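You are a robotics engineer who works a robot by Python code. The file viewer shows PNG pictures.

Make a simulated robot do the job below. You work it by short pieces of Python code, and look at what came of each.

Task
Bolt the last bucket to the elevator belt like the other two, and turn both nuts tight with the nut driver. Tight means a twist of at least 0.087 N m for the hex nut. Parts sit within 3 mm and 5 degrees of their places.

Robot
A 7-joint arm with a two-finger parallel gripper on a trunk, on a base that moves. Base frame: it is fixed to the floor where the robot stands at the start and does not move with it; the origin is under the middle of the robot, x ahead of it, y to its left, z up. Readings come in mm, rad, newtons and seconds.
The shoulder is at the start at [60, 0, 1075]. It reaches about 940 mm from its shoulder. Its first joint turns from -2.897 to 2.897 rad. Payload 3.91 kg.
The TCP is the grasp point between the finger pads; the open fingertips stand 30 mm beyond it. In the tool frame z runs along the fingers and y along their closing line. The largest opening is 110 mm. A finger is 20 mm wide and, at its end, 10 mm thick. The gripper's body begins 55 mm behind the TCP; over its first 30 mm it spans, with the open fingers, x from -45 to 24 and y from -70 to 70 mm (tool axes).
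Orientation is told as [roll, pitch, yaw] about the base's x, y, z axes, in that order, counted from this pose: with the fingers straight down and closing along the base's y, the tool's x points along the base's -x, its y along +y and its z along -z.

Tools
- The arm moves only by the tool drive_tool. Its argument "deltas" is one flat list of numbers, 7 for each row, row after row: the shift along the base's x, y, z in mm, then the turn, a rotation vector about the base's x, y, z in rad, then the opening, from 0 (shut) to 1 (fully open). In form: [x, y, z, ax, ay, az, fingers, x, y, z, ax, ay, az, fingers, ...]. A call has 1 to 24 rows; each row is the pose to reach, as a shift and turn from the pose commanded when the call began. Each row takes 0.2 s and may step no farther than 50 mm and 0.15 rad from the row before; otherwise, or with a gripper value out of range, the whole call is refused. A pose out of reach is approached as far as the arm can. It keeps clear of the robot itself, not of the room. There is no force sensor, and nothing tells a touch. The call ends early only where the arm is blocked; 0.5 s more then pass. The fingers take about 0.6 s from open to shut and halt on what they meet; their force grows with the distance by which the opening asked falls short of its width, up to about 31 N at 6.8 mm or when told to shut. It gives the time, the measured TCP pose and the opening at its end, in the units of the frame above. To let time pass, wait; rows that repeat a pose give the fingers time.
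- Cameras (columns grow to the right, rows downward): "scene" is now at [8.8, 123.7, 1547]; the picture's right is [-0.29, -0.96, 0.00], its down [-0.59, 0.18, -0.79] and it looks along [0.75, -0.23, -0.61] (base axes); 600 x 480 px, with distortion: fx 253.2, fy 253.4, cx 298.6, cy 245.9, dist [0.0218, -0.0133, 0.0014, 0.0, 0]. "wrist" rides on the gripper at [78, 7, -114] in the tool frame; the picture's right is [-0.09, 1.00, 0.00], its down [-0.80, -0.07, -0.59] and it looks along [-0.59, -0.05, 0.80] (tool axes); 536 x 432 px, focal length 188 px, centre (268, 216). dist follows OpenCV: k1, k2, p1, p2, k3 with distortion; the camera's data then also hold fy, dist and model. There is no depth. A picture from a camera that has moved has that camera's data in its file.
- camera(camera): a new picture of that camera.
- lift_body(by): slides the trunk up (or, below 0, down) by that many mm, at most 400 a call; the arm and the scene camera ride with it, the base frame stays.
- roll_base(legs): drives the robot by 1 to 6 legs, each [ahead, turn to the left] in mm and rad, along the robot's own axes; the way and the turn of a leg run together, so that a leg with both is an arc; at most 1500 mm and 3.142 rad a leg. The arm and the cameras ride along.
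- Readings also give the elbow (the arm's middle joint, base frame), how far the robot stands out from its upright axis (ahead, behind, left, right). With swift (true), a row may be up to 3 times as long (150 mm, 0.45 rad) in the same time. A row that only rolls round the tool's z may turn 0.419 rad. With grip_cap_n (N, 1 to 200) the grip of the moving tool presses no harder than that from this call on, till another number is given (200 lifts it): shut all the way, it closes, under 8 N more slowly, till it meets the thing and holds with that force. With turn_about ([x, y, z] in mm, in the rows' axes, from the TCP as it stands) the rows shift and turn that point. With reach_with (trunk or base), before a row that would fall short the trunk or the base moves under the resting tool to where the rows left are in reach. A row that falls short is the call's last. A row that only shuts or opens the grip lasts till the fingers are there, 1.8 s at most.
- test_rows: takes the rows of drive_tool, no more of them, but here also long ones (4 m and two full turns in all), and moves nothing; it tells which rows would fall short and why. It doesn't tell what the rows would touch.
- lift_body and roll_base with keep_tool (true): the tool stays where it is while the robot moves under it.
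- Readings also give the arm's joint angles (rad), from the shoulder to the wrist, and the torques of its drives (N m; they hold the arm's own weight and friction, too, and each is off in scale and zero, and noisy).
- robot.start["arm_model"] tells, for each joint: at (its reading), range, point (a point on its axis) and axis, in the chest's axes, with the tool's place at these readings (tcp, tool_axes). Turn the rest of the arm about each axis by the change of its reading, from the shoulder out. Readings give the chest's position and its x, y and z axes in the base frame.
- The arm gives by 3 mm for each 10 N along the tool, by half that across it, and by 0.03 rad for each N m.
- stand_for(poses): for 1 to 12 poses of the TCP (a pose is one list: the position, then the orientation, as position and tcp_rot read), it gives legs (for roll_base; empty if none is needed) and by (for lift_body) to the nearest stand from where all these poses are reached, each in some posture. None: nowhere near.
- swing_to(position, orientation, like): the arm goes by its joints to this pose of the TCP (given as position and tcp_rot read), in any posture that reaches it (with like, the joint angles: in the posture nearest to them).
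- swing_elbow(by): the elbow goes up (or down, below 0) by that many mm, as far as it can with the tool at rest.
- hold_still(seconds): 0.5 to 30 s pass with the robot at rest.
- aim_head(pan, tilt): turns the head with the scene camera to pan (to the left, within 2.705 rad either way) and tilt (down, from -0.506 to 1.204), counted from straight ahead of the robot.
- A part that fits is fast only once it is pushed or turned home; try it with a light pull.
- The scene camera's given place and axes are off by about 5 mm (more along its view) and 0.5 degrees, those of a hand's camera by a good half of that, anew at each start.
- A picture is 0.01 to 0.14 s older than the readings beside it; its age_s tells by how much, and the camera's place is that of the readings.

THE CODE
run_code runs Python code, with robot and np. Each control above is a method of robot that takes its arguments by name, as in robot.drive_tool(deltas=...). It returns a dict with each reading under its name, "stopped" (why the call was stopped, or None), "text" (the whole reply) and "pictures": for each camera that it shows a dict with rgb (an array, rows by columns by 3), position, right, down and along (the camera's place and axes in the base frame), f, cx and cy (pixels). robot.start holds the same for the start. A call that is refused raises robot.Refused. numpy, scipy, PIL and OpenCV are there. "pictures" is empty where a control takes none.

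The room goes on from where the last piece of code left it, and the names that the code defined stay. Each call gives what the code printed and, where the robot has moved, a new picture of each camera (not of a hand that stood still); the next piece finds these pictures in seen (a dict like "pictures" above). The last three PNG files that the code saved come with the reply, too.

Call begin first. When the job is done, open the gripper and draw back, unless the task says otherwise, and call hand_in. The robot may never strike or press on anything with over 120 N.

Request:
begin()

```text
The code runs in /workdir/runs/start0.
t: 0.0
position: [458.3, -163.8, 1195.8]
tcp_rot: [0.0, 0.0, 0.001]
finger_gap: 110.0
joint angles: [0.527, 0.117, 0.15, 1.695, -0.017, 1.332, -0.372]
joint torques: [-0.94, -13.8, -0.77, -9.84, 0.03, -0.26, 0.01]
elbow: [134.7, -36.0, 1448.1]
trunk travel left (down, up): [-520.0, 90.0]
robot x, y, heading: [-0.4, 0.9, 0.001]
stands out: [509.0, 250.0, 258.0, 258.0]
chest position: [0.3, 0.2, 1074.1]
chest axes: [[1.0, 0.0, 0.0], [0.0, 1.0, 0.0], [0.0, 0.0, 1.0]]
head pan, tilt: [-0.3, 0.661]
at 0 s; pictures: scene, wrist
```

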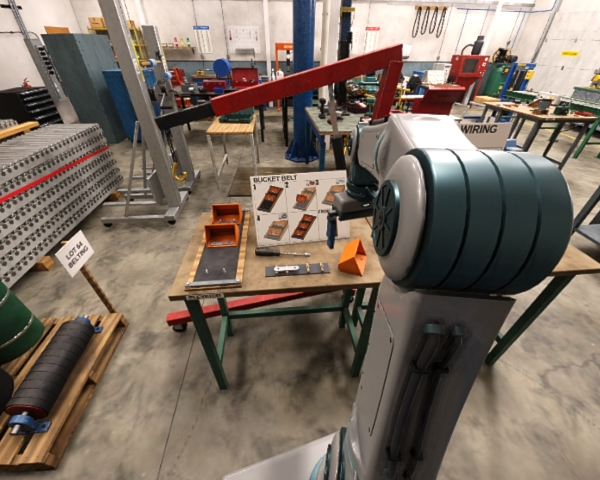

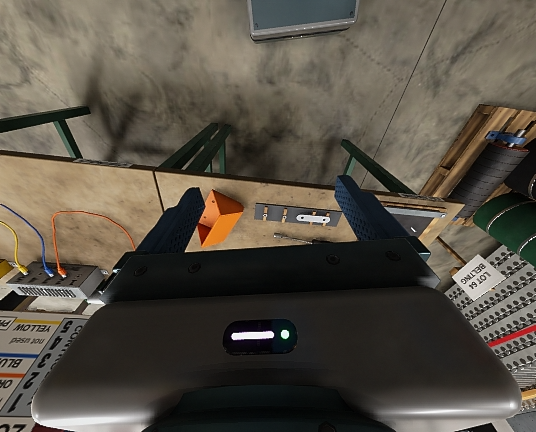

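```python
from PIL import Image
import cv2, json
print({k:(v if k not in('pictures',) else None) for k,v in robot.start.items()})
for k,p in robot.start['pictures'].items():
    print(k,{a:b for a,b in p.items() if a!='rgb'})
def crop(p,box,s,name):
    im=Image.fromarray(p['rgb'] if isinstance(p,dict) else p).crop(box)
    im=im.resize((int(im.width*s),int(im.height*s)),Image.LANCZOS); im.save(name)
crop(robot.start['pictures']['scene'],(160,160,400,310),5,'a.png')
crop(robot.start['pictures']['wrist'],(180,170,480,270),4,'b.png')
```

```text
{'stopped': None, 'text': 't: 0.0\nposition: [458.3, -163.8, 1195.8]\ntcp_rot: [0.0, 0.0, 0.001]\nfinger_gap: 110.0\njoint angles: [0.527, 0.117, 0.15, 1.695, -0.017, 1.332, -0.372]\njoint torques: [-0.94, -13.8, -0.77, -9.84, 0.03, -0.26, 0.01]\nelbow: [134.7, -36.0, 1448.1]\ntrunk travel left (down, up): [-520.0, 90.0]\nrobot x, y, heading: [-0.4, 0.9, 0.001]\nstands out: [509.0, 250.0, 258.0, 258.0]\nchest position: [0.3, 0.2, 1074.1]\nchest axes: [[1.0, 0.0, 0.0], [0.0, 1.0, 0.0], [0.0, 0.0, 1.0]]\nhead pan, tilt: [-0.3, 0.661]', 't': 0.0, 'position': [458.3, -163.8, 1195.8], 'tcp_rot': [0.0, 0.0, 0.001], 'finger_gap': 110.0, 'joint angles': [0.527, 0.117, 0.15, 1.695, -0.017, 1.332, -0.372], 'joint torques': [-0.94, -13.8, -0.77, -9.84, 0.03, -0.26, 0.01], 'elbow': [134.7, -36.0, 1448.1], 'trunk travel left (down, up)': [-520.0, 90.0], 'robot x, y, heading': [-0.4, 0.9, 0.001], 'stands out': [509.0, 250.0, 258.0, 258.0], 'chest position': [0.3, 0.2, 1074.1], 'chest axes': [[1.0, 0.0, 0.0], [0.0, 1.0, 0.0], [0.0, 0.0, 1.0]], 'head pan, tilt': [-0.3, 0.661], 'pictures': None, 'arm_model': {'at': [0.52622, 0.11729, 0.1501, 1.69402, -0.0178, 1.33116, -0.37245], 'range': [[-2.86234, 2.86234], [-1.46608, 2.05949], [-2.56563, 2.56563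], [0.03491, 2.56563], [-2.86234, 2.86234], [-2.00713, 2.00713], [-3.00197, 3.00197]], 'point': [[60.0, 0.0, -159.9], [60.0, 0.0, 0.1], [71.5, -6.7, 113.3], [133.4, -36.1, 373.1], [242.8, -79.7, 383.3], [458.1, -163.9, 326.9], [458.1, -163.9, 256.9]], 'axis': [[0.0, 0.0, -1.0], [0.5023, 0.8647, 0.0], [0.1012, -0.0588, 0.9931], [0.3683, 0.9295, 0.0175], [0.9047, -0.354, -0.237], [0.3644, 0.9312, 0.0002], [0.0004, 0.0001, -1.0]], 'slides': [False, False, False, False, False, False, False], 'tcp': [458.2, -163.9, 121.9], 'tool_axes': [[-1.0, 0.0005, -0.0004], [0.0005, 1.0, 0.0001], [0.0004, 0.0001, -1.0]]}}
scene {'position': array([   8.8,  123.7, 1547. ]), 'right': array([-0.295 , -0.9555,  0.    ]), 'down': array([-0.5868,  0.1811, -0.7892]), 'along': array([ 0.7541, -0.2328, -0.6141]), 'f': 253.2, 'cx': 298.6, 'cy': 245.9, 'fy': 253.4, 'dist': array([ 0.0218, -0.0133,  0.0014,  0.    ,  0.    ]), 'model': 'radial', 'age_s': 0.09}
wrist {'position': array([ 380.1, -157.7, 1309.5]), 'right': array([ 0.0898,  0.996 , -0.0012]), 'down': array([ 0.8005, -0.0714,  0.595 ]), 'along': array([ 0.5925, -0.0545, -0.8037]), 'f': 188.5, 'cx': 268.0, 'cy': 216.0, 'age_s': 0.07}
at 0 s; pictures: a.png, b.png
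```

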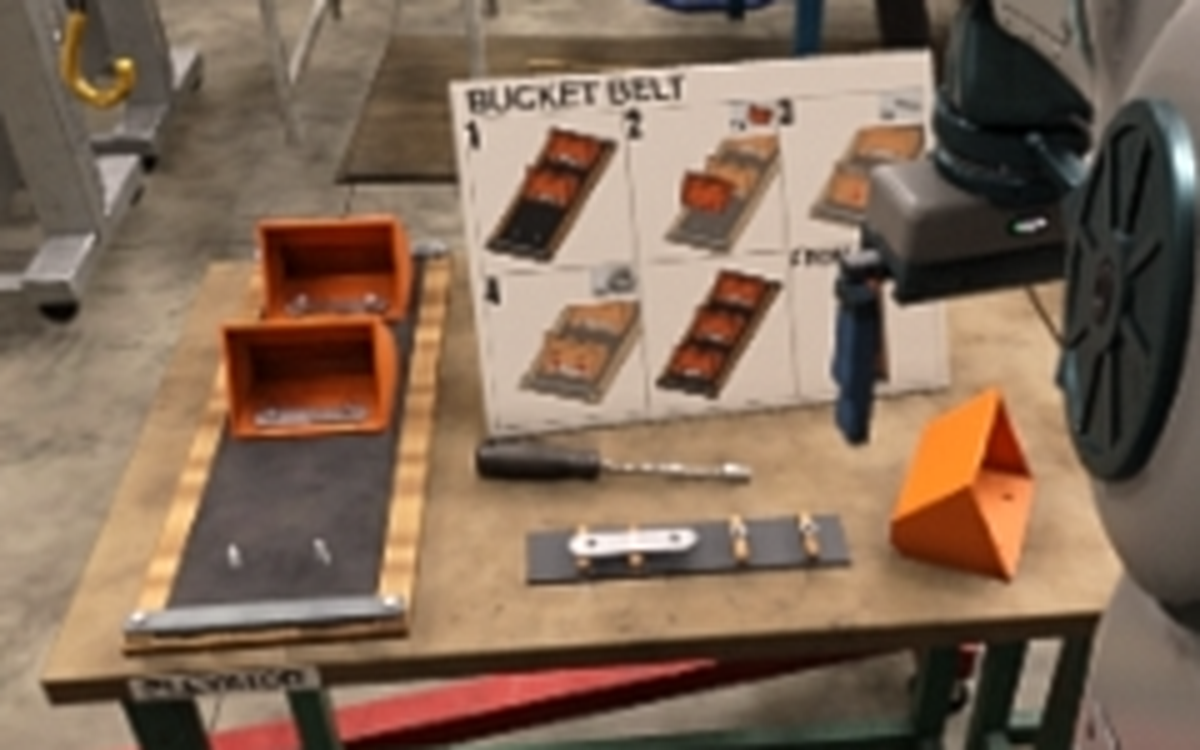

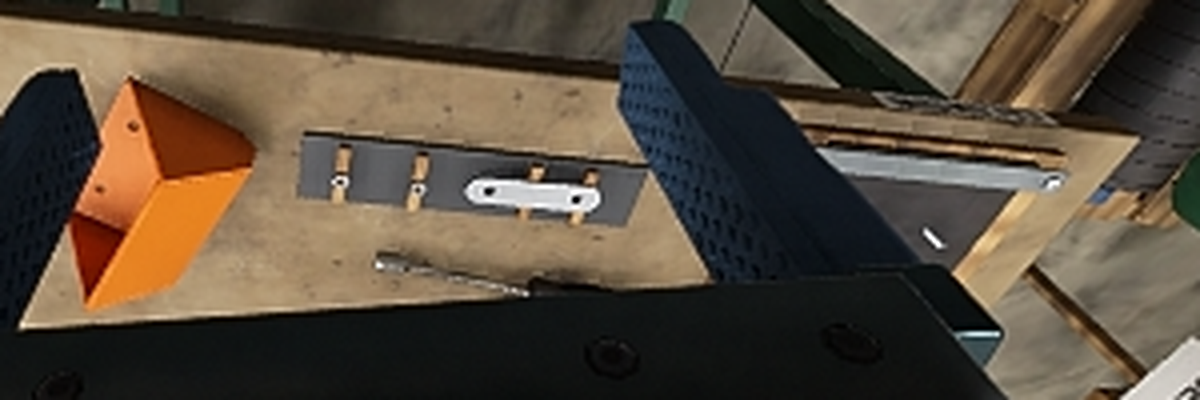

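```python
from scipy.spatial.transform import Rotation as Rot
def ray(p,u,v):
    if 'dist' in p and p['dist'] is not None:
        K=np.array([[p['f'],0,p['cx']],[0,p.get('fy',p['f']),p['cy']],[0,0,1]])
        x,y=cv2.undistortPoints(np.array([[[u,v]]],float),K,np.array(p['dist'],float))[0,0]
    else:
        x=(u-p['cx'])/p['f']; y=(v-p['cy'])/p['f']
    d=np.array(p['right'])*x+np.array(p['down'])*y+np.array(p['along'])
    return np.array(p['position'],float),d/np.linalg.norm(d)
def onz(p,u,v,z):
    o,d=ray(p,u,v); return o+d*(z-o[2])/d[2]
def tri(obs):
    A=np.zeros((3,3));b=np.zeros(3);R=[]
    for p,u,v in obs:
        o,d=ray(p,u,v);M=np.eye(3)-np.outer(d,d);A+=M;b+=M@o;R.append((o,M))
    X=np.linalg.solve(A,b)
    return X.round(1),[round(float(np.linalg.norm(M@(X-o))),1) for o,M in R]
def proj(p,X):
    X=np.atleast_2d(np.array(X,float))-p['position']
    c=np.stack([X@p['right'],X@p['down'],X@p['along']],1)
    x=c[:,0]/c[:,2];y=c[:,1]/c[:,2]
    if 'dist' in p:
        k1,k2,p1,p2,k3=p['dist'];r2=x*x+y*y;s=1+k1*r2+k2*r2*r2
        x,y=x*s+2*p1*x*y+p2*(r2+2*x*x),y*s+p1*(r2+2*y*y)+2*p2*x*y
    return np.stack([x*p['f']+p['cx'],y*p.get('fy',p['f'])+p['cy']],1)
S=robot.start['pictures']['scene'];W=robot.start['pictures']['wrist']
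def sa(x,y):return (S,160+x/5-.5,160+y/5-.5)
def wb(x,y):return (W,180+x/4-.5,170+y/4-.5)
print('nut R',tri([sa(810,527),wb(340,181)]))
print('nut L',tri([sa(738,530),wb(419,190)]))
print('mat corner',tri([sa(850,565),wb(303,134)]))
print('mat corner',tri([sa(527,583),wb(646,168)]))
print('table corner',tri([sa(42,683),wb(1138,133)]))
print('driver tip',tri([sa(750,473),wb(376,261)]))
print('bucket',tri([sa(1009,579),wb(131,76)]))
print('bolt',tri([sa(238,567),wb(925,229)]))
for n,q in dict(tc_far=(210,265),board_l=(487,436),board_r=(948,387),handle=(478,460),belt=(125,650)).items():
    print(n,onz(*sa(*q),810))
```

```text
nut R (array([ 723.7, -198.4,  839.5]), [2.8, 2.8])
nut L (array([ 734.8, -138.5,  842.9]), [2.2, 2.2])
mat corner (array([ 692.7, -223.8,  817.5]), [3.5, 3.5])
mat corner (array([737.7,  38. , 831.2]), [1.9, 1.9])
table corner (array([732.2, 392.1, 839.6]), [2.3, 2.3])
driver tip (array([ 819. , -178.1,  827.5]), [1.7, 1.7])
bucket (array([ 621.4, -331.7,  838.3]), [6.4, 6.4])
bolt (array([797.1, 252.6, 856.2]), [1.3, 1.3])
tc_far [1372.70284856  280.78617619  810.        ]
board_l [966.06093743  34.09114515 810.        ]
board_r [ 909.4375615  -416.63458528  810.        ]
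handle [932.89997043  48.11152074 810.        ]
belt [782.32474499 346.74924002 810.        ]
at 0 s; pictures: none, as the robot has not moved
```

```python
for z in (100,200,300,400): print(z,onz(W,305,38,z).round(), onz(S,335,433,z).round())
print('legs',onz(S,224,388,0).round(),onz(S,355,375,0).round(),onz(S,170,322,80).round())
r=robot.roll_base(legs=[[250,0]]);print(r['text'])
r=robot.aim_head(pan=-0.2,tilt=0.85);print(r['text'])
```

```text
100 [251.  27. 100.] [ 354. -164.  100.]
200 [262.  12. 200.] [ 330. -144.  200.]
300 [272.  -4. 300.] [ 306. -124.  300.]
400 [283. -19. 400.] [ 282. -104.  400.]
legs [764. 340.   0.] [ 608. -415.    0.] [1267.  647.   80.]
t: 2.1
position: [718.0, -162.7, 1196.0]
tcp_rot: [0.0, 0.0, 0.003]
finger_gap: 110.0
joint angles: [0.527, 0.117, 0.15, 1.695, -0.017, 1.332, -0.372]
joint torques: [-0.9, -13.54, -0.99, -9.66, -0.01, -0.23, 0.03]
elbow: [391.0, -35.9, 1448.3]
trunk travel left (down, up): [-520.0, 90.0]
robot x, y, heading: [259.4, -0.4, 0.006]
stands out: [509.0, 250.0, 258.0, 258.0]
chest position: [259.3, 0.3, 1074.9]
chest axes: [[1.0, 0.0021, -0.0003], [-0.0021, 1.0, 0.0], [0.0003, 0.0, 1.0]]
head pan, tilt: [-0.3, 0.661]
t: 3.2
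position: [717.7, -162.7, 1196.1]
tcp_rot: [0.0, 0.0, 0.003]
finger_gap: 110.0
joint angles: [0.527, 0.117, 0.15, 1.695, -0.017, 1.332, -0.372]
joint torques: [-0.94, -13.63, -0.74, -9.81, -0.01, -0.24, 0.04]
elbow: [393.2, -36.4, 1447.0]
trunk travel left (down, up): [-520.0, 90.0]
robot x, y, heading: [259.5, -0.4, 0.006]
stands out: [509.0, 250.0, 258.0, 258.0]
chest position: [259.2, 0.3, 1074.9]
chest axes: [[1.0, 0.002, 0.0], [-0.002, 1.0, 0.0], [0.0, 0.0, 1.0]]
head pan, tilt: [-0.199, 0.848]
at 3 s; pictures: scene, wrist
```

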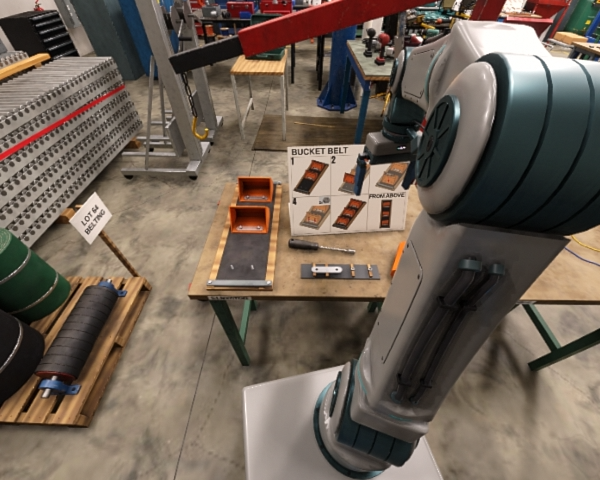

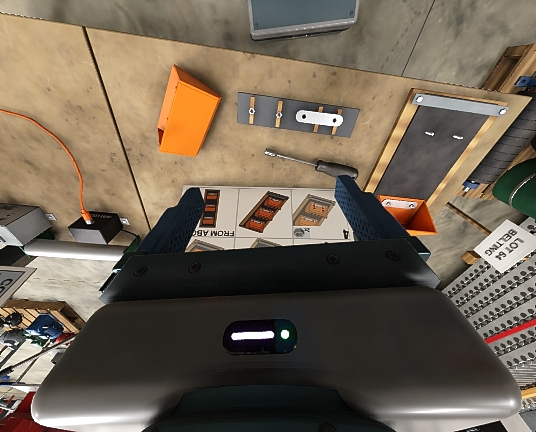

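```python
S2=seen['scene'];W2=seen['wrist']
crop(S2,(180,130,420,310),5,'a.png')
crop(W2,(140,50,536,260),3.5,'b.png')
R0=np.diag([-1.,1,-1])
def rpy2R(r): return Rot.from_euler('xyz',r).as_matrix()@R0
def R2rpy(R): return Rot.from_matrix(R@R0).as_euler('xyz')
class St: pass
st=St()
def upd(r):
    st.r=r; st.p=np.array(r['position'],float); st.R=rpy2R(r['tcp_rot']); st.gap=r['finger_gap']; st.q=np.array(r['joint angles']); st.tau=np.array(r['joint torques'])
def sync():
    st.cp=st.p.copy(); st.cR=st.R.copy()
upd(r);sync();st.g=1.0
def show(tag=''):
    r=st.r
    print(tag,'t',r['t'],'p',st.p,'rot',r['tcp_rot'],'gap',st.gap,'err',(st.p-st.cp).round(1),'q',st.q.round(2),'stop',r['stopped'])
def drive(poses,**kw):
    # poses: list of (p,R,g) absolute
    out=None
    for i in range(0,len(poses),24):
        ch=poses[i:i+24]; d=[]
        for p,R,g in ch:
            d+=list(np.array(p,float)-st.cp)+list(Rot.from_matrix(R@st.cR.T).as_rotvec())+[float(g)]
        out=robot.drive_tool(deltas=[float(x) for x in d],**kw); upd(out)
        st.cp=np.array(ch[-1][0],float);st.cR=ch[-1][1].copy();st.g=ch[-1][2]
        if out['stopped']:
            print('STOPPED',out['text']); sync(); return False
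    return True
def seg(p0,Ra,p1,Rb,g,step=30,astep=0.12):
    rv=Rot.from_matrix(Rb@Ra.T).as_rotvec()
    n=max(1,int(np.ceil(max(np.linalg.norm(p1-p0)/step,np.linalg.norm(rv)/astep))))
    return [(p0+(p1-p0)*k/n,Rot.from_rotvec(rv*k/n).as_matrix()@Ra,g) for k in range(1,n+1)]
def goto(p=None,R=None,g=None,step=30,astep=0.12,quiet=False,**kw):
    p=st.cp if p is None else np.array(p,float)
    R=st.cR if R is None else (np.array(R) if np.array(R).ndim==2 else rpy2R(R))
    g=st.g if g is None else g
    ok=drive(seg(st.cp,st.cR,p,R,g,step,astep),**kw)
    if not quiet: show()
    return ok
def rel(d,**kw): return goto(st.cp+np.array(d,float),**kw)
def grip(mm,**kw):
    ok=drive([(st.cp,st.cR,mm/110.)],**kw); show('grip'); return ok
def cam(n='wrist'):
    return robot.camera(camera=n)['pictures'][n]
print('board TL',tri([(S,250,176.5),(S2,287.5,145.5)]))
print('board BL',tri([(S,257,247),(S2,291,235.5)]))
print('board BR',tri([(S,349.5,237),(S2,404,230)]))
```

```text
board TL (array([1068.6,   13.2, 1113.7]), [2.5, 2.5])
board BL (array([885.8,  39.4, 870.6]), [2.0, 2.0])
board BR (array([ 828.5, -370.3,  875.3]), [0.2, 0.2])
at 3 s; pictures: a.png, b.png
```

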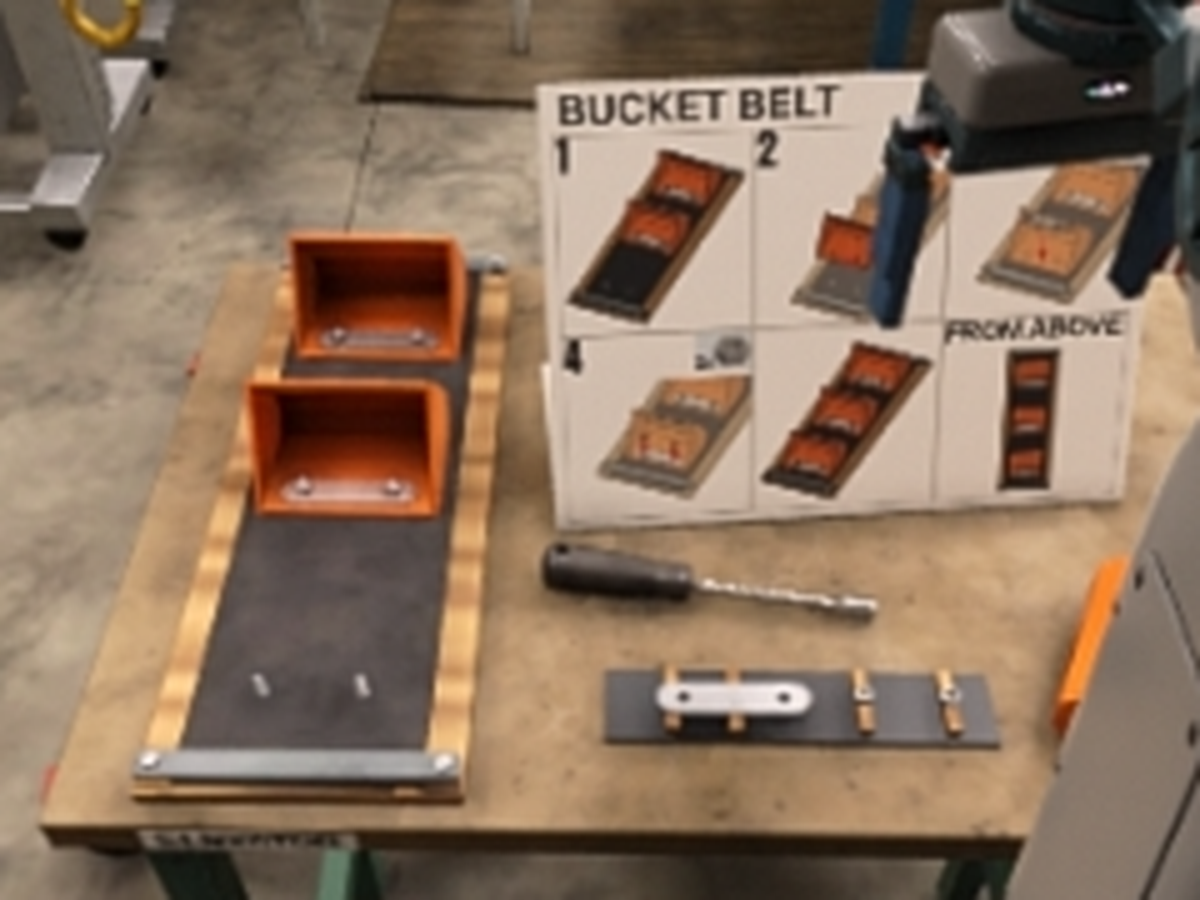

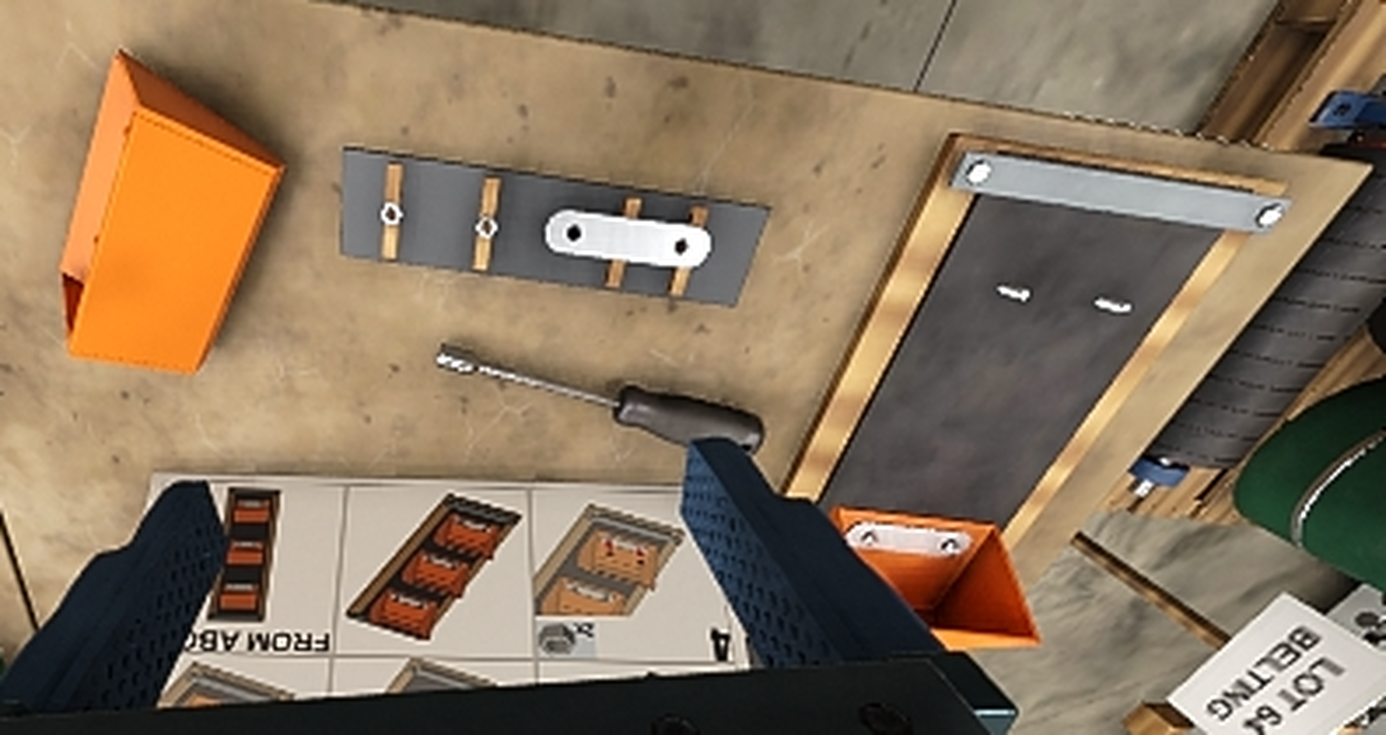

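```python
goto([840,-170,1110],[0,-1.0,-0.13])
p=cam(); Image.fromarray(p['rgb'][::-1,::-1]).crop((60,180,480,432)).resize((1470,882),Image.LANCZOS).save('a.png')
```

```text
t 6.5 p [ 840.3 -170.2 1111. ] rot [-0.003, -1.0, -0.13] gap 110.0 err [ 0.3 -0.2  1. ] q [ 1.41  0.39  1.18  2.17  0.48 -0.21 -0.84] stop None
at 7 s; pictures: scene, wrist, a.png
```

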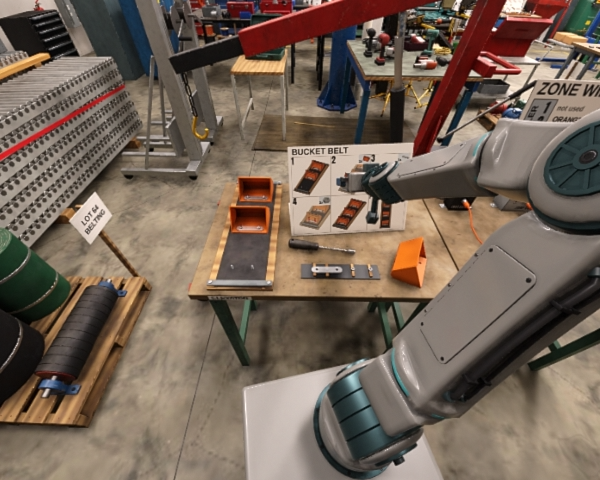

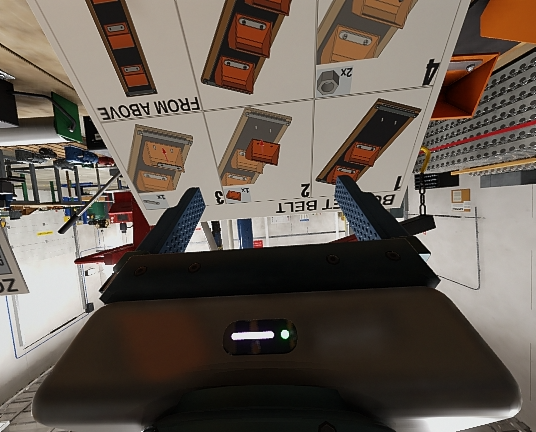

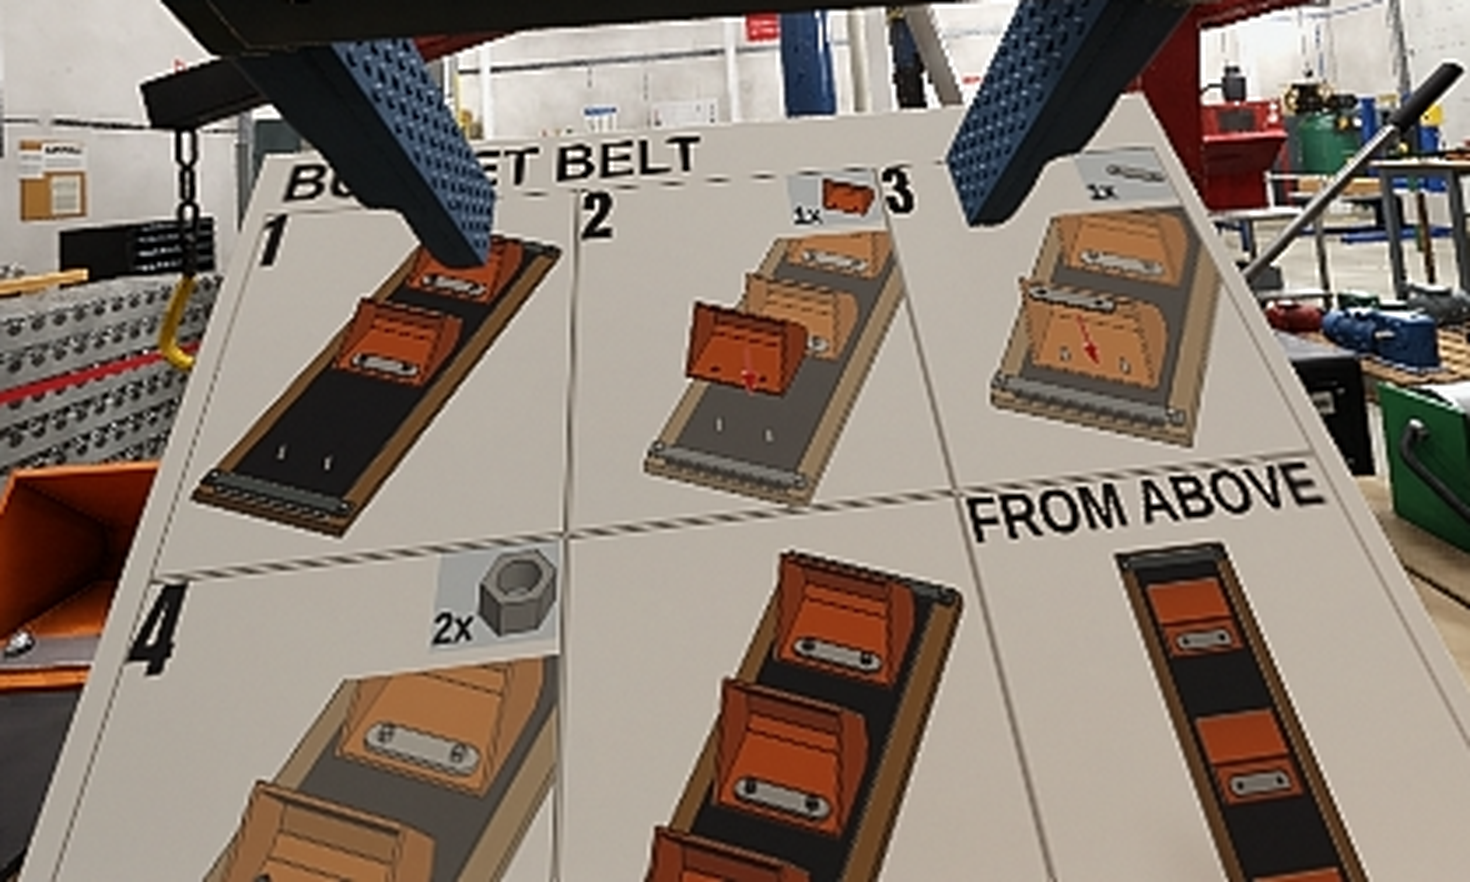

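```python
P={}
def snap(name,n='wrist',box=None,s=2.5,save='a.png'):
    p=cam(n);p=dict(p);p['tcp']=st.p.copy();p['R']=st.R.copy();p['gap']=st.gap;P[name]=p
    if save:
        crop(p,box or ((0,0,536,300) if n=='wrist' else (0,0,600,480)),s,save)
    return p
goto([760,-100,1110],[0,0,-0.13])
goto([830,210,1040],[0,0,-0.13])
snap('b1')
```

```text
t 9.0 p [ 760.4 -100.7 1112.1] rot [-0.002, 0.001, -0.133] gap 110.0 err [ 0.4 -0.7  2.1] q [ 0.43  0.23  0.24  1.8  -0.06  1.12 -0.03] stop None
 t 11.7 p [ 829.2  210.4 1038.9] rot [-0.004, 0.001, -0.133] gap 110.0 err [-0.8  0.4 -1.1] q [-0.14  0.56  0.36  1.54 -0.22  1.08  0.69] stop None
at 12 s; pictures: scene, wrist, a.png
```

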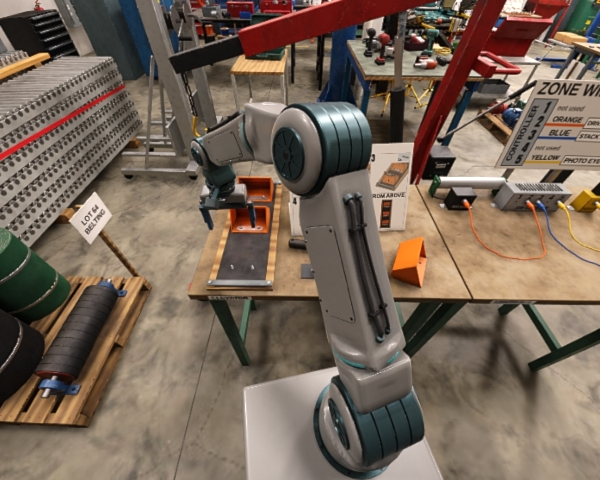

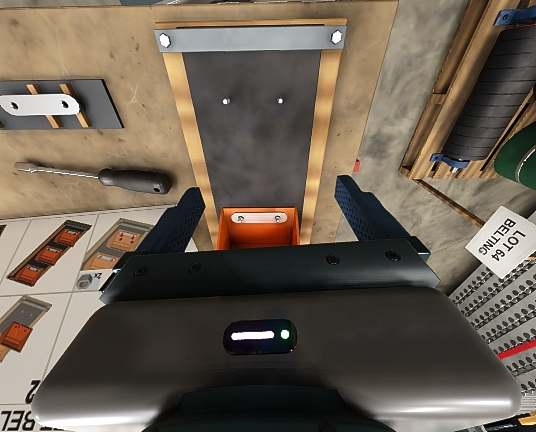

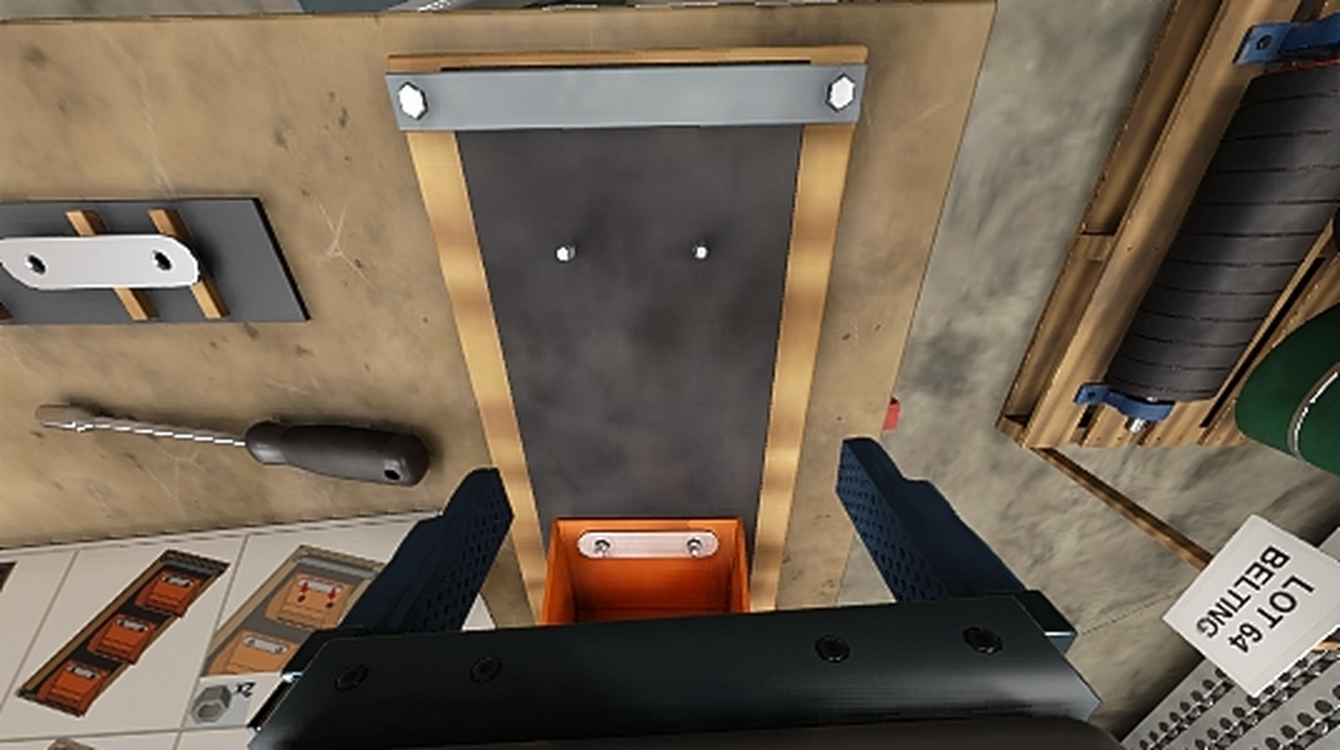

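```python
b1=P['b1']
print(tri([(b1,565/2.5-.5,253/2.5-.5),(W2,140+1005/3.5-.5,50+292/3.5-.5)]),tri([(b1,565/2.5-.5,253/2.5-.5),(W2,140+1026/3.5-.5,50+296/3.5-.5)]))
print(tri([(b1,700/2.5-.5,252/2.5-.5),(W2,140+1127/3.5-.5,50+308/3.5-.5)]))
print(tri([(b1,412/2.5-.5,101/2.5-.5),(W2,140+979/3.5-.5,50+173/3.5-.5)]))
print(tri([(b1,842/2.5-.5,92/2.5-.5),(W2,140+1269/3.5-.5,50+215/3.5-.5)]))
print(tri([(b1,602/2.5-.5,547/2.5-.5),(W2,140+868/3.5-.5,50+538/3.5-.5)]))
print(tri([(b1,695/2.5-.5,547/2.5-.5),(W2,140+952/3.5-.5,50+545/3.5-.5)]))
print('tablecorner',tri([(b1,995/2.5-.5,2/2.5-.5),(W2,140+1371/3.5-.5,50+167/3.5-.5)]))
print('matcorner',tri([(b1,308/2.5-.5,321/2.5-.5),(W2,140+736/3.5-.5,50+305/3.5-.5)]))
print('plate hole',tri([(b1,162/2.5-.5,260/2.5-.5),(W2,140+681/3.5-.5,50+246/3.5-.5)]))
goto([830,210,930],[0,0,-0.2]);snap('b2',save='a.png')
```

```text
(array([764.3, 170.7, 881.2]), [0.6, 0.6]) (array([763.7, 173.5, 894.8]), [0.6, 0.6])
(array([776.3, 235.3, 896. ]), [1.4, 1.4])
(array([698.6, 128.2, 884.9]), [0.9, 0.9])
(array([734.7, 304.4, 880.5]), [0.9, 0.9])
(array([936.6, 135.5, 887.1]), [1.5, 1.5])
(array([947.8, 199.6, 889.7]), [2.3, 2.3])
tablecorner (array([719. , 374.9, 855.2]), [0.7, 0.7])
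matcorner (array([763.4,  14.9, 865.2]), [1.7, 1.7])
plate hole (array([722.7, -28.2, 878.5]), [1.1, 1.1])
 t 12.9 p [829.1 209.8 929.3] rot [0.003, -0.003, -0.205] gap 110.0 err [-0.9 -0.2 -0.7] q [-0.17  0.71  0.32  1.64 -0.28  0.84  0.8 ] stop None
at 13 s; pictures: scene, wrist, a.png
```

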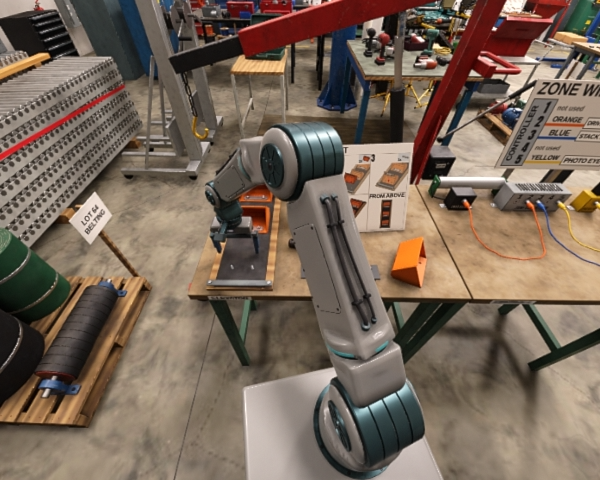

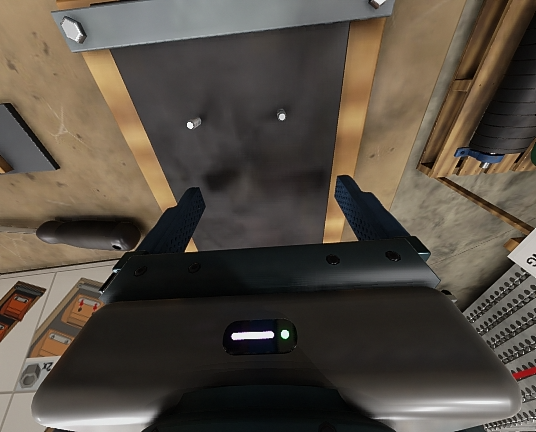

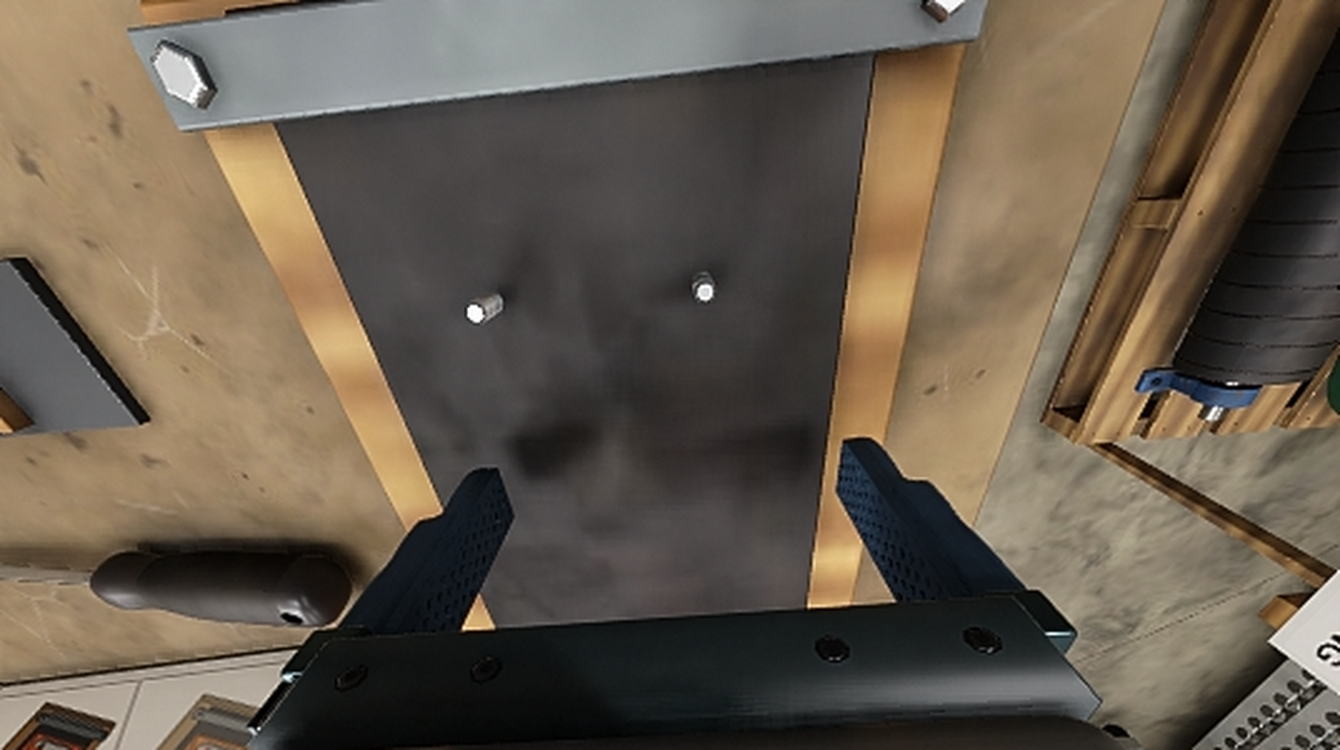

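```python
goto([800,200,980],[0,0,-0.2],quiet=True)
views=[([800,170,970],[0,0,-0.2]),([770,200,970],[0,0,0.6]),([760,230,980],[0,0,1.3]),([770,170,980],[0,0,-0.9]),([760,120,980],[0,0,-1.6]),([780,100,980],[0.3,-0.2,-0.3]),([780,20,960],[0,0,-0.2]),([780,-60,950],[0,0,-0.2]),([750,-130,950],[0,0,-0.2]),([740,-100,970],[0,0,0.9]),([730,-130,980],[0,0,-1.3]),([740,-100,1000],[0,-0.35,-0.2])]
for i,(p_,r_) in enumerate(views):
    goto(p_,r_); robot.hold_still(seconds=0.5); snap('c%d'%i,save=None)
def mosaic(names,cols=3,h=260,name='a.png',s=1):
    ims=[P[n]['rgb'][:h] for n in names]
    while len(ims)%cols: ims.append(ims[0]*0)
    m=np.vstack([np.hstack(ims[i:i+cols]) for i in range(0,len(ims),cols)])
    Image.fromarray(m).resize((int(m.shape[1]*s),int(m.shape[0]*s)),Image.LANCZOS).save(name)
mosaic(['c%d'%i for i in range(12)])
```

```text
t 14.6 p [799.7 168.4 970.5] rot [-0.001, -0.001, -0.202] gap 110.0 err [-0.3 -1.6  0.5] q [-0.08  0.56  0.34  1.78 -0.23  0.85  0.73] stop None
 t 16.9 p [768.7 199.1 970.4] rot [0.002, 0.004, 0.601] gap 110.0 err [-1.3 -0.9  0.4] q [-0.01  0.55  0.52  1.84 -0.36  0.85  0.11] stop None
 t 19.0 p [758.9 230.4 978.5] rot [-0.002, 0.001, 1.303] gap 110.0 err [-1.1  0.4 -1.5] q [ 0.05  0.6   0.71  1.82 -0.48  0.91 -0.42] stop None
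 t 23.6 p [770.  169.9 980.7] rot [-0.002, 0.003, -0.907] gap 110.0 err [ 0.  -0.1  0.7] q [-0.21  0.46  0.18  1.87 -0.11  0.82  1.36] stop None
 t 25.8 p [760.  120.5 979.6] rot [-0.002, 0.0, -1.603] gap 110.0 err [ 0.   0.5 -0.4] q [-0.26  0.4   0.    1.96  0.    0.78  1.87] stop None
 t 29.0 p [778.7  99.7 980.3] rot [0.302, -0.204, -0.3] gap 110.0 err [-1.3 -0.3  0.3] q [ 0.34  0.38  0.55  2.13 -0.02  0.37  0.43] stop None
 t 30.7 p [779.8  20.2 960.2] rot [0.001, -0.002, -0.201] gap 110.0 err [-0.2  0.2  0.2] q [ 0.24  0.47  0.35  1.96 -0.23  0.74  0.45] stop None
 t 32.2 p [777.7 -59.7 949.1] rot [0.001, -0.004, -0.201] gap 110.0 err [-2.3  0.3 -0.9] q [ 0.39  0.49  0.32  1.96 -0.22  0.72  0.26] stop None
 t 33.7 p [ 748.7 -131.3  951.7] rot [0.001, -0.004, -0.201] gap 110.0 err [-1.3 -1.3  1.7] q [ 0.58  0.46  0.34  2.01 -0.23  0.7   0.1 ] stop None
 t 36.5 p [ 738.9 -100.   970.6] rot [0.001, 0.0, 0.903] gap 110.0 err [-1.1  0.   0.6] q [ 0.77  0.44  0.65  2.05 -0.38  0.76 -0.79] stop None
 t 41.3 p [ 730.9 -129.3  980.4] rot [0.002, -0.003, -1.302] gap 110.0 err [0.9 0.7 0.4] q [ 0.42  0.36  0.14  2.05 -0.07  0.74  1.06] stop None
 t 44.2 p [ 739.  -100.5 1000.5] rot [-0.002, -0.351, -0.201] gap 110.0 err [-1.  -0.5  0.5] q [ 0.58  0.21  0.37  2.26 -0.21  0.34  0.16] stop None
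at 45 s; pictures: scene, wrist, a.png
```

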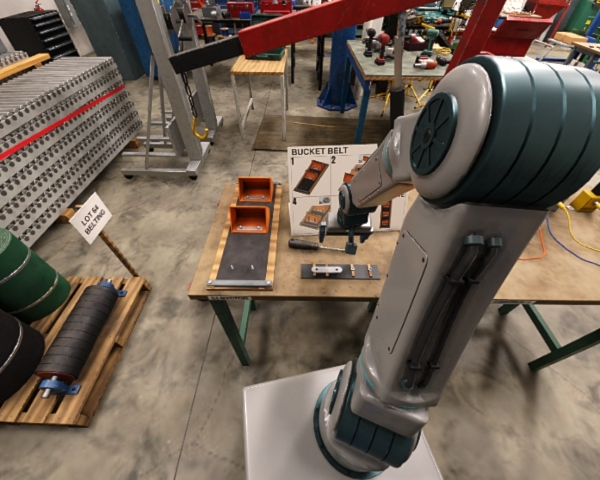

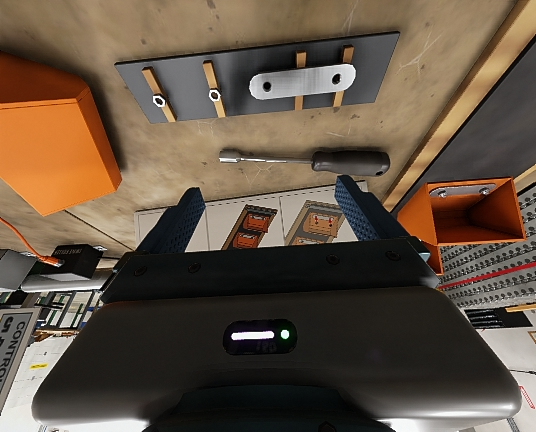

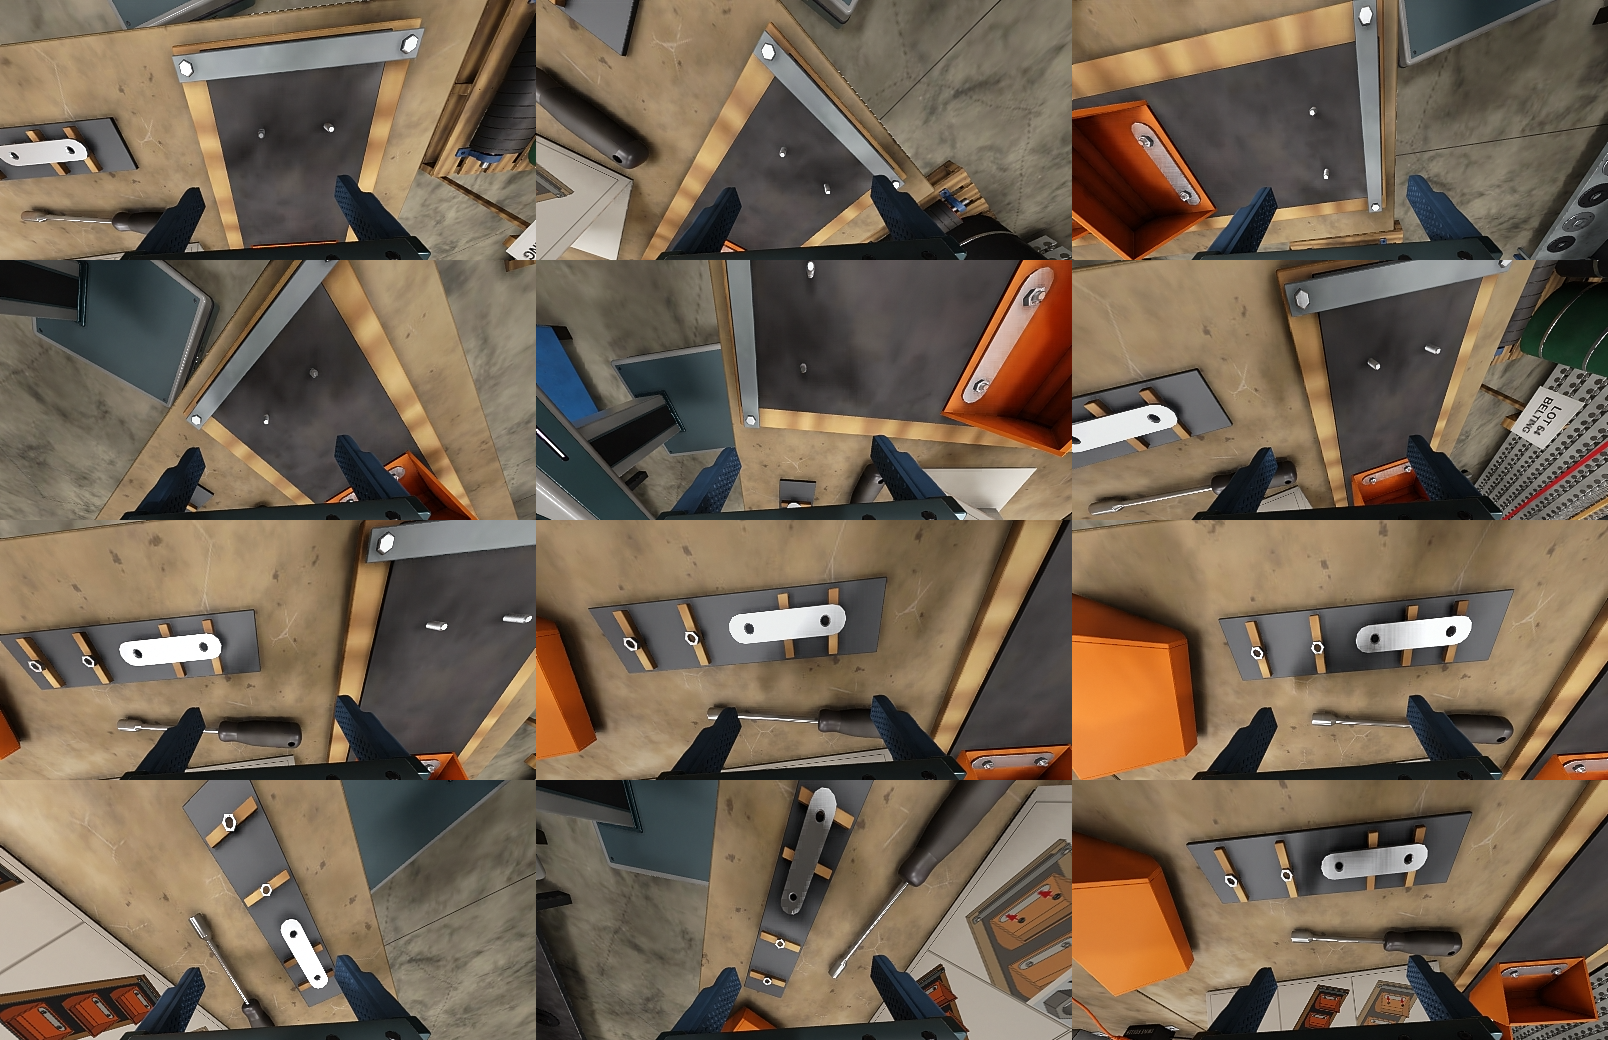

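```python
def camR(p): return np.stack([p['right'],p['down'],p['along']],1)
for n in P:
    p=P[n]; print(n,(p['R'].T@(p['position']-p['tcp'])).round(2), Rot.from_matrix(p['R'].T@camR(p)).as_rotvec().round(4),p['f'])
def ortho(p,z,x0,x1,y0,y1,res=0.5,interp=cv2.INTER_CUBIC):
    # image: up = +x, left = +y
    xs=np.arange(x1,x0,-res);ys=np.arange(y1,y0,-res)
    X,Y=np.meshgrid(xs,ys,indexing='ij')
    pts=np.stack([X.ravel(),Y.ravel(),np.full(X.size,z)],1)
    uv=proj(p,pts).astype(np.float32).reshape(X.shape+(2,))
    front=((pts-p['position'])@p['along']>1).reshape(X.shape)
    uv[~front]=-10
    return cv2.remap(p['rgb'],uv[...,0],uv[...,1],interp),uv
ims=[ortho(P[n],858,620,950,-300,380,1.0)[0] for n in ['c0','c1','c5','c6','c7','c8','c9','c10']]
Image.fromarray(np.vstack([np.hstack(ims[i:i+2]) for i in range(0,8,2)])).save('a.png')
```

```text
b1 [  77.82    6.51 -112.75] [-0.4838 -0.5265  1.596 ] 188.5
b2 [  78.49    8.57 -113.21] [-0.4829 -0.5265  1.5953] 188.5
c0 [  78.41    7.49 -112.19] [-0.482  -0.5275  1.5964] 188.5
c1 [  78.02    7.34 -112.67] [-0.4834 -0.5317  1.595 ] 188.5
c2 [  78.63    6.64 -114.13] [-0.482  -0.5251  1.6008] 188.5
c3 [  78.92    6.27 -112.08] [-0.4827 -0.5242  1.5931] 188.5
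c4 [  77.99    7.57 -113.22] [-0.481  -0.5232  1.5974] 188.5
c5 [  77.32    7.44 -112.73] [-0.4795 -0.5279  1.599 ] 188.5
c6 [  77.62    7.01 -113.85] [-0.4817 -0.5266  1.5966] 188.5
c7 [  76.21    6.74 -114.8 ] [-0.4805 -0.5236  1.596 ] 188.5
c8 [  77.8     6.52 -112.51] [-0.479  -0.5245  1.5981] 188.5
c9 [  77.79    7.03 -113.39] [-0.4798 -0.5299  1.5998] 188.5
c10 [  76.65    5.77 -112.62] [-0.4801 -0.5263  1.5951] 188.5
c11 [  78.45    8.24 -112.23] [-0.4822 -0.5263  1.5979] 188.5
at 45 s; pictures: a.png
```

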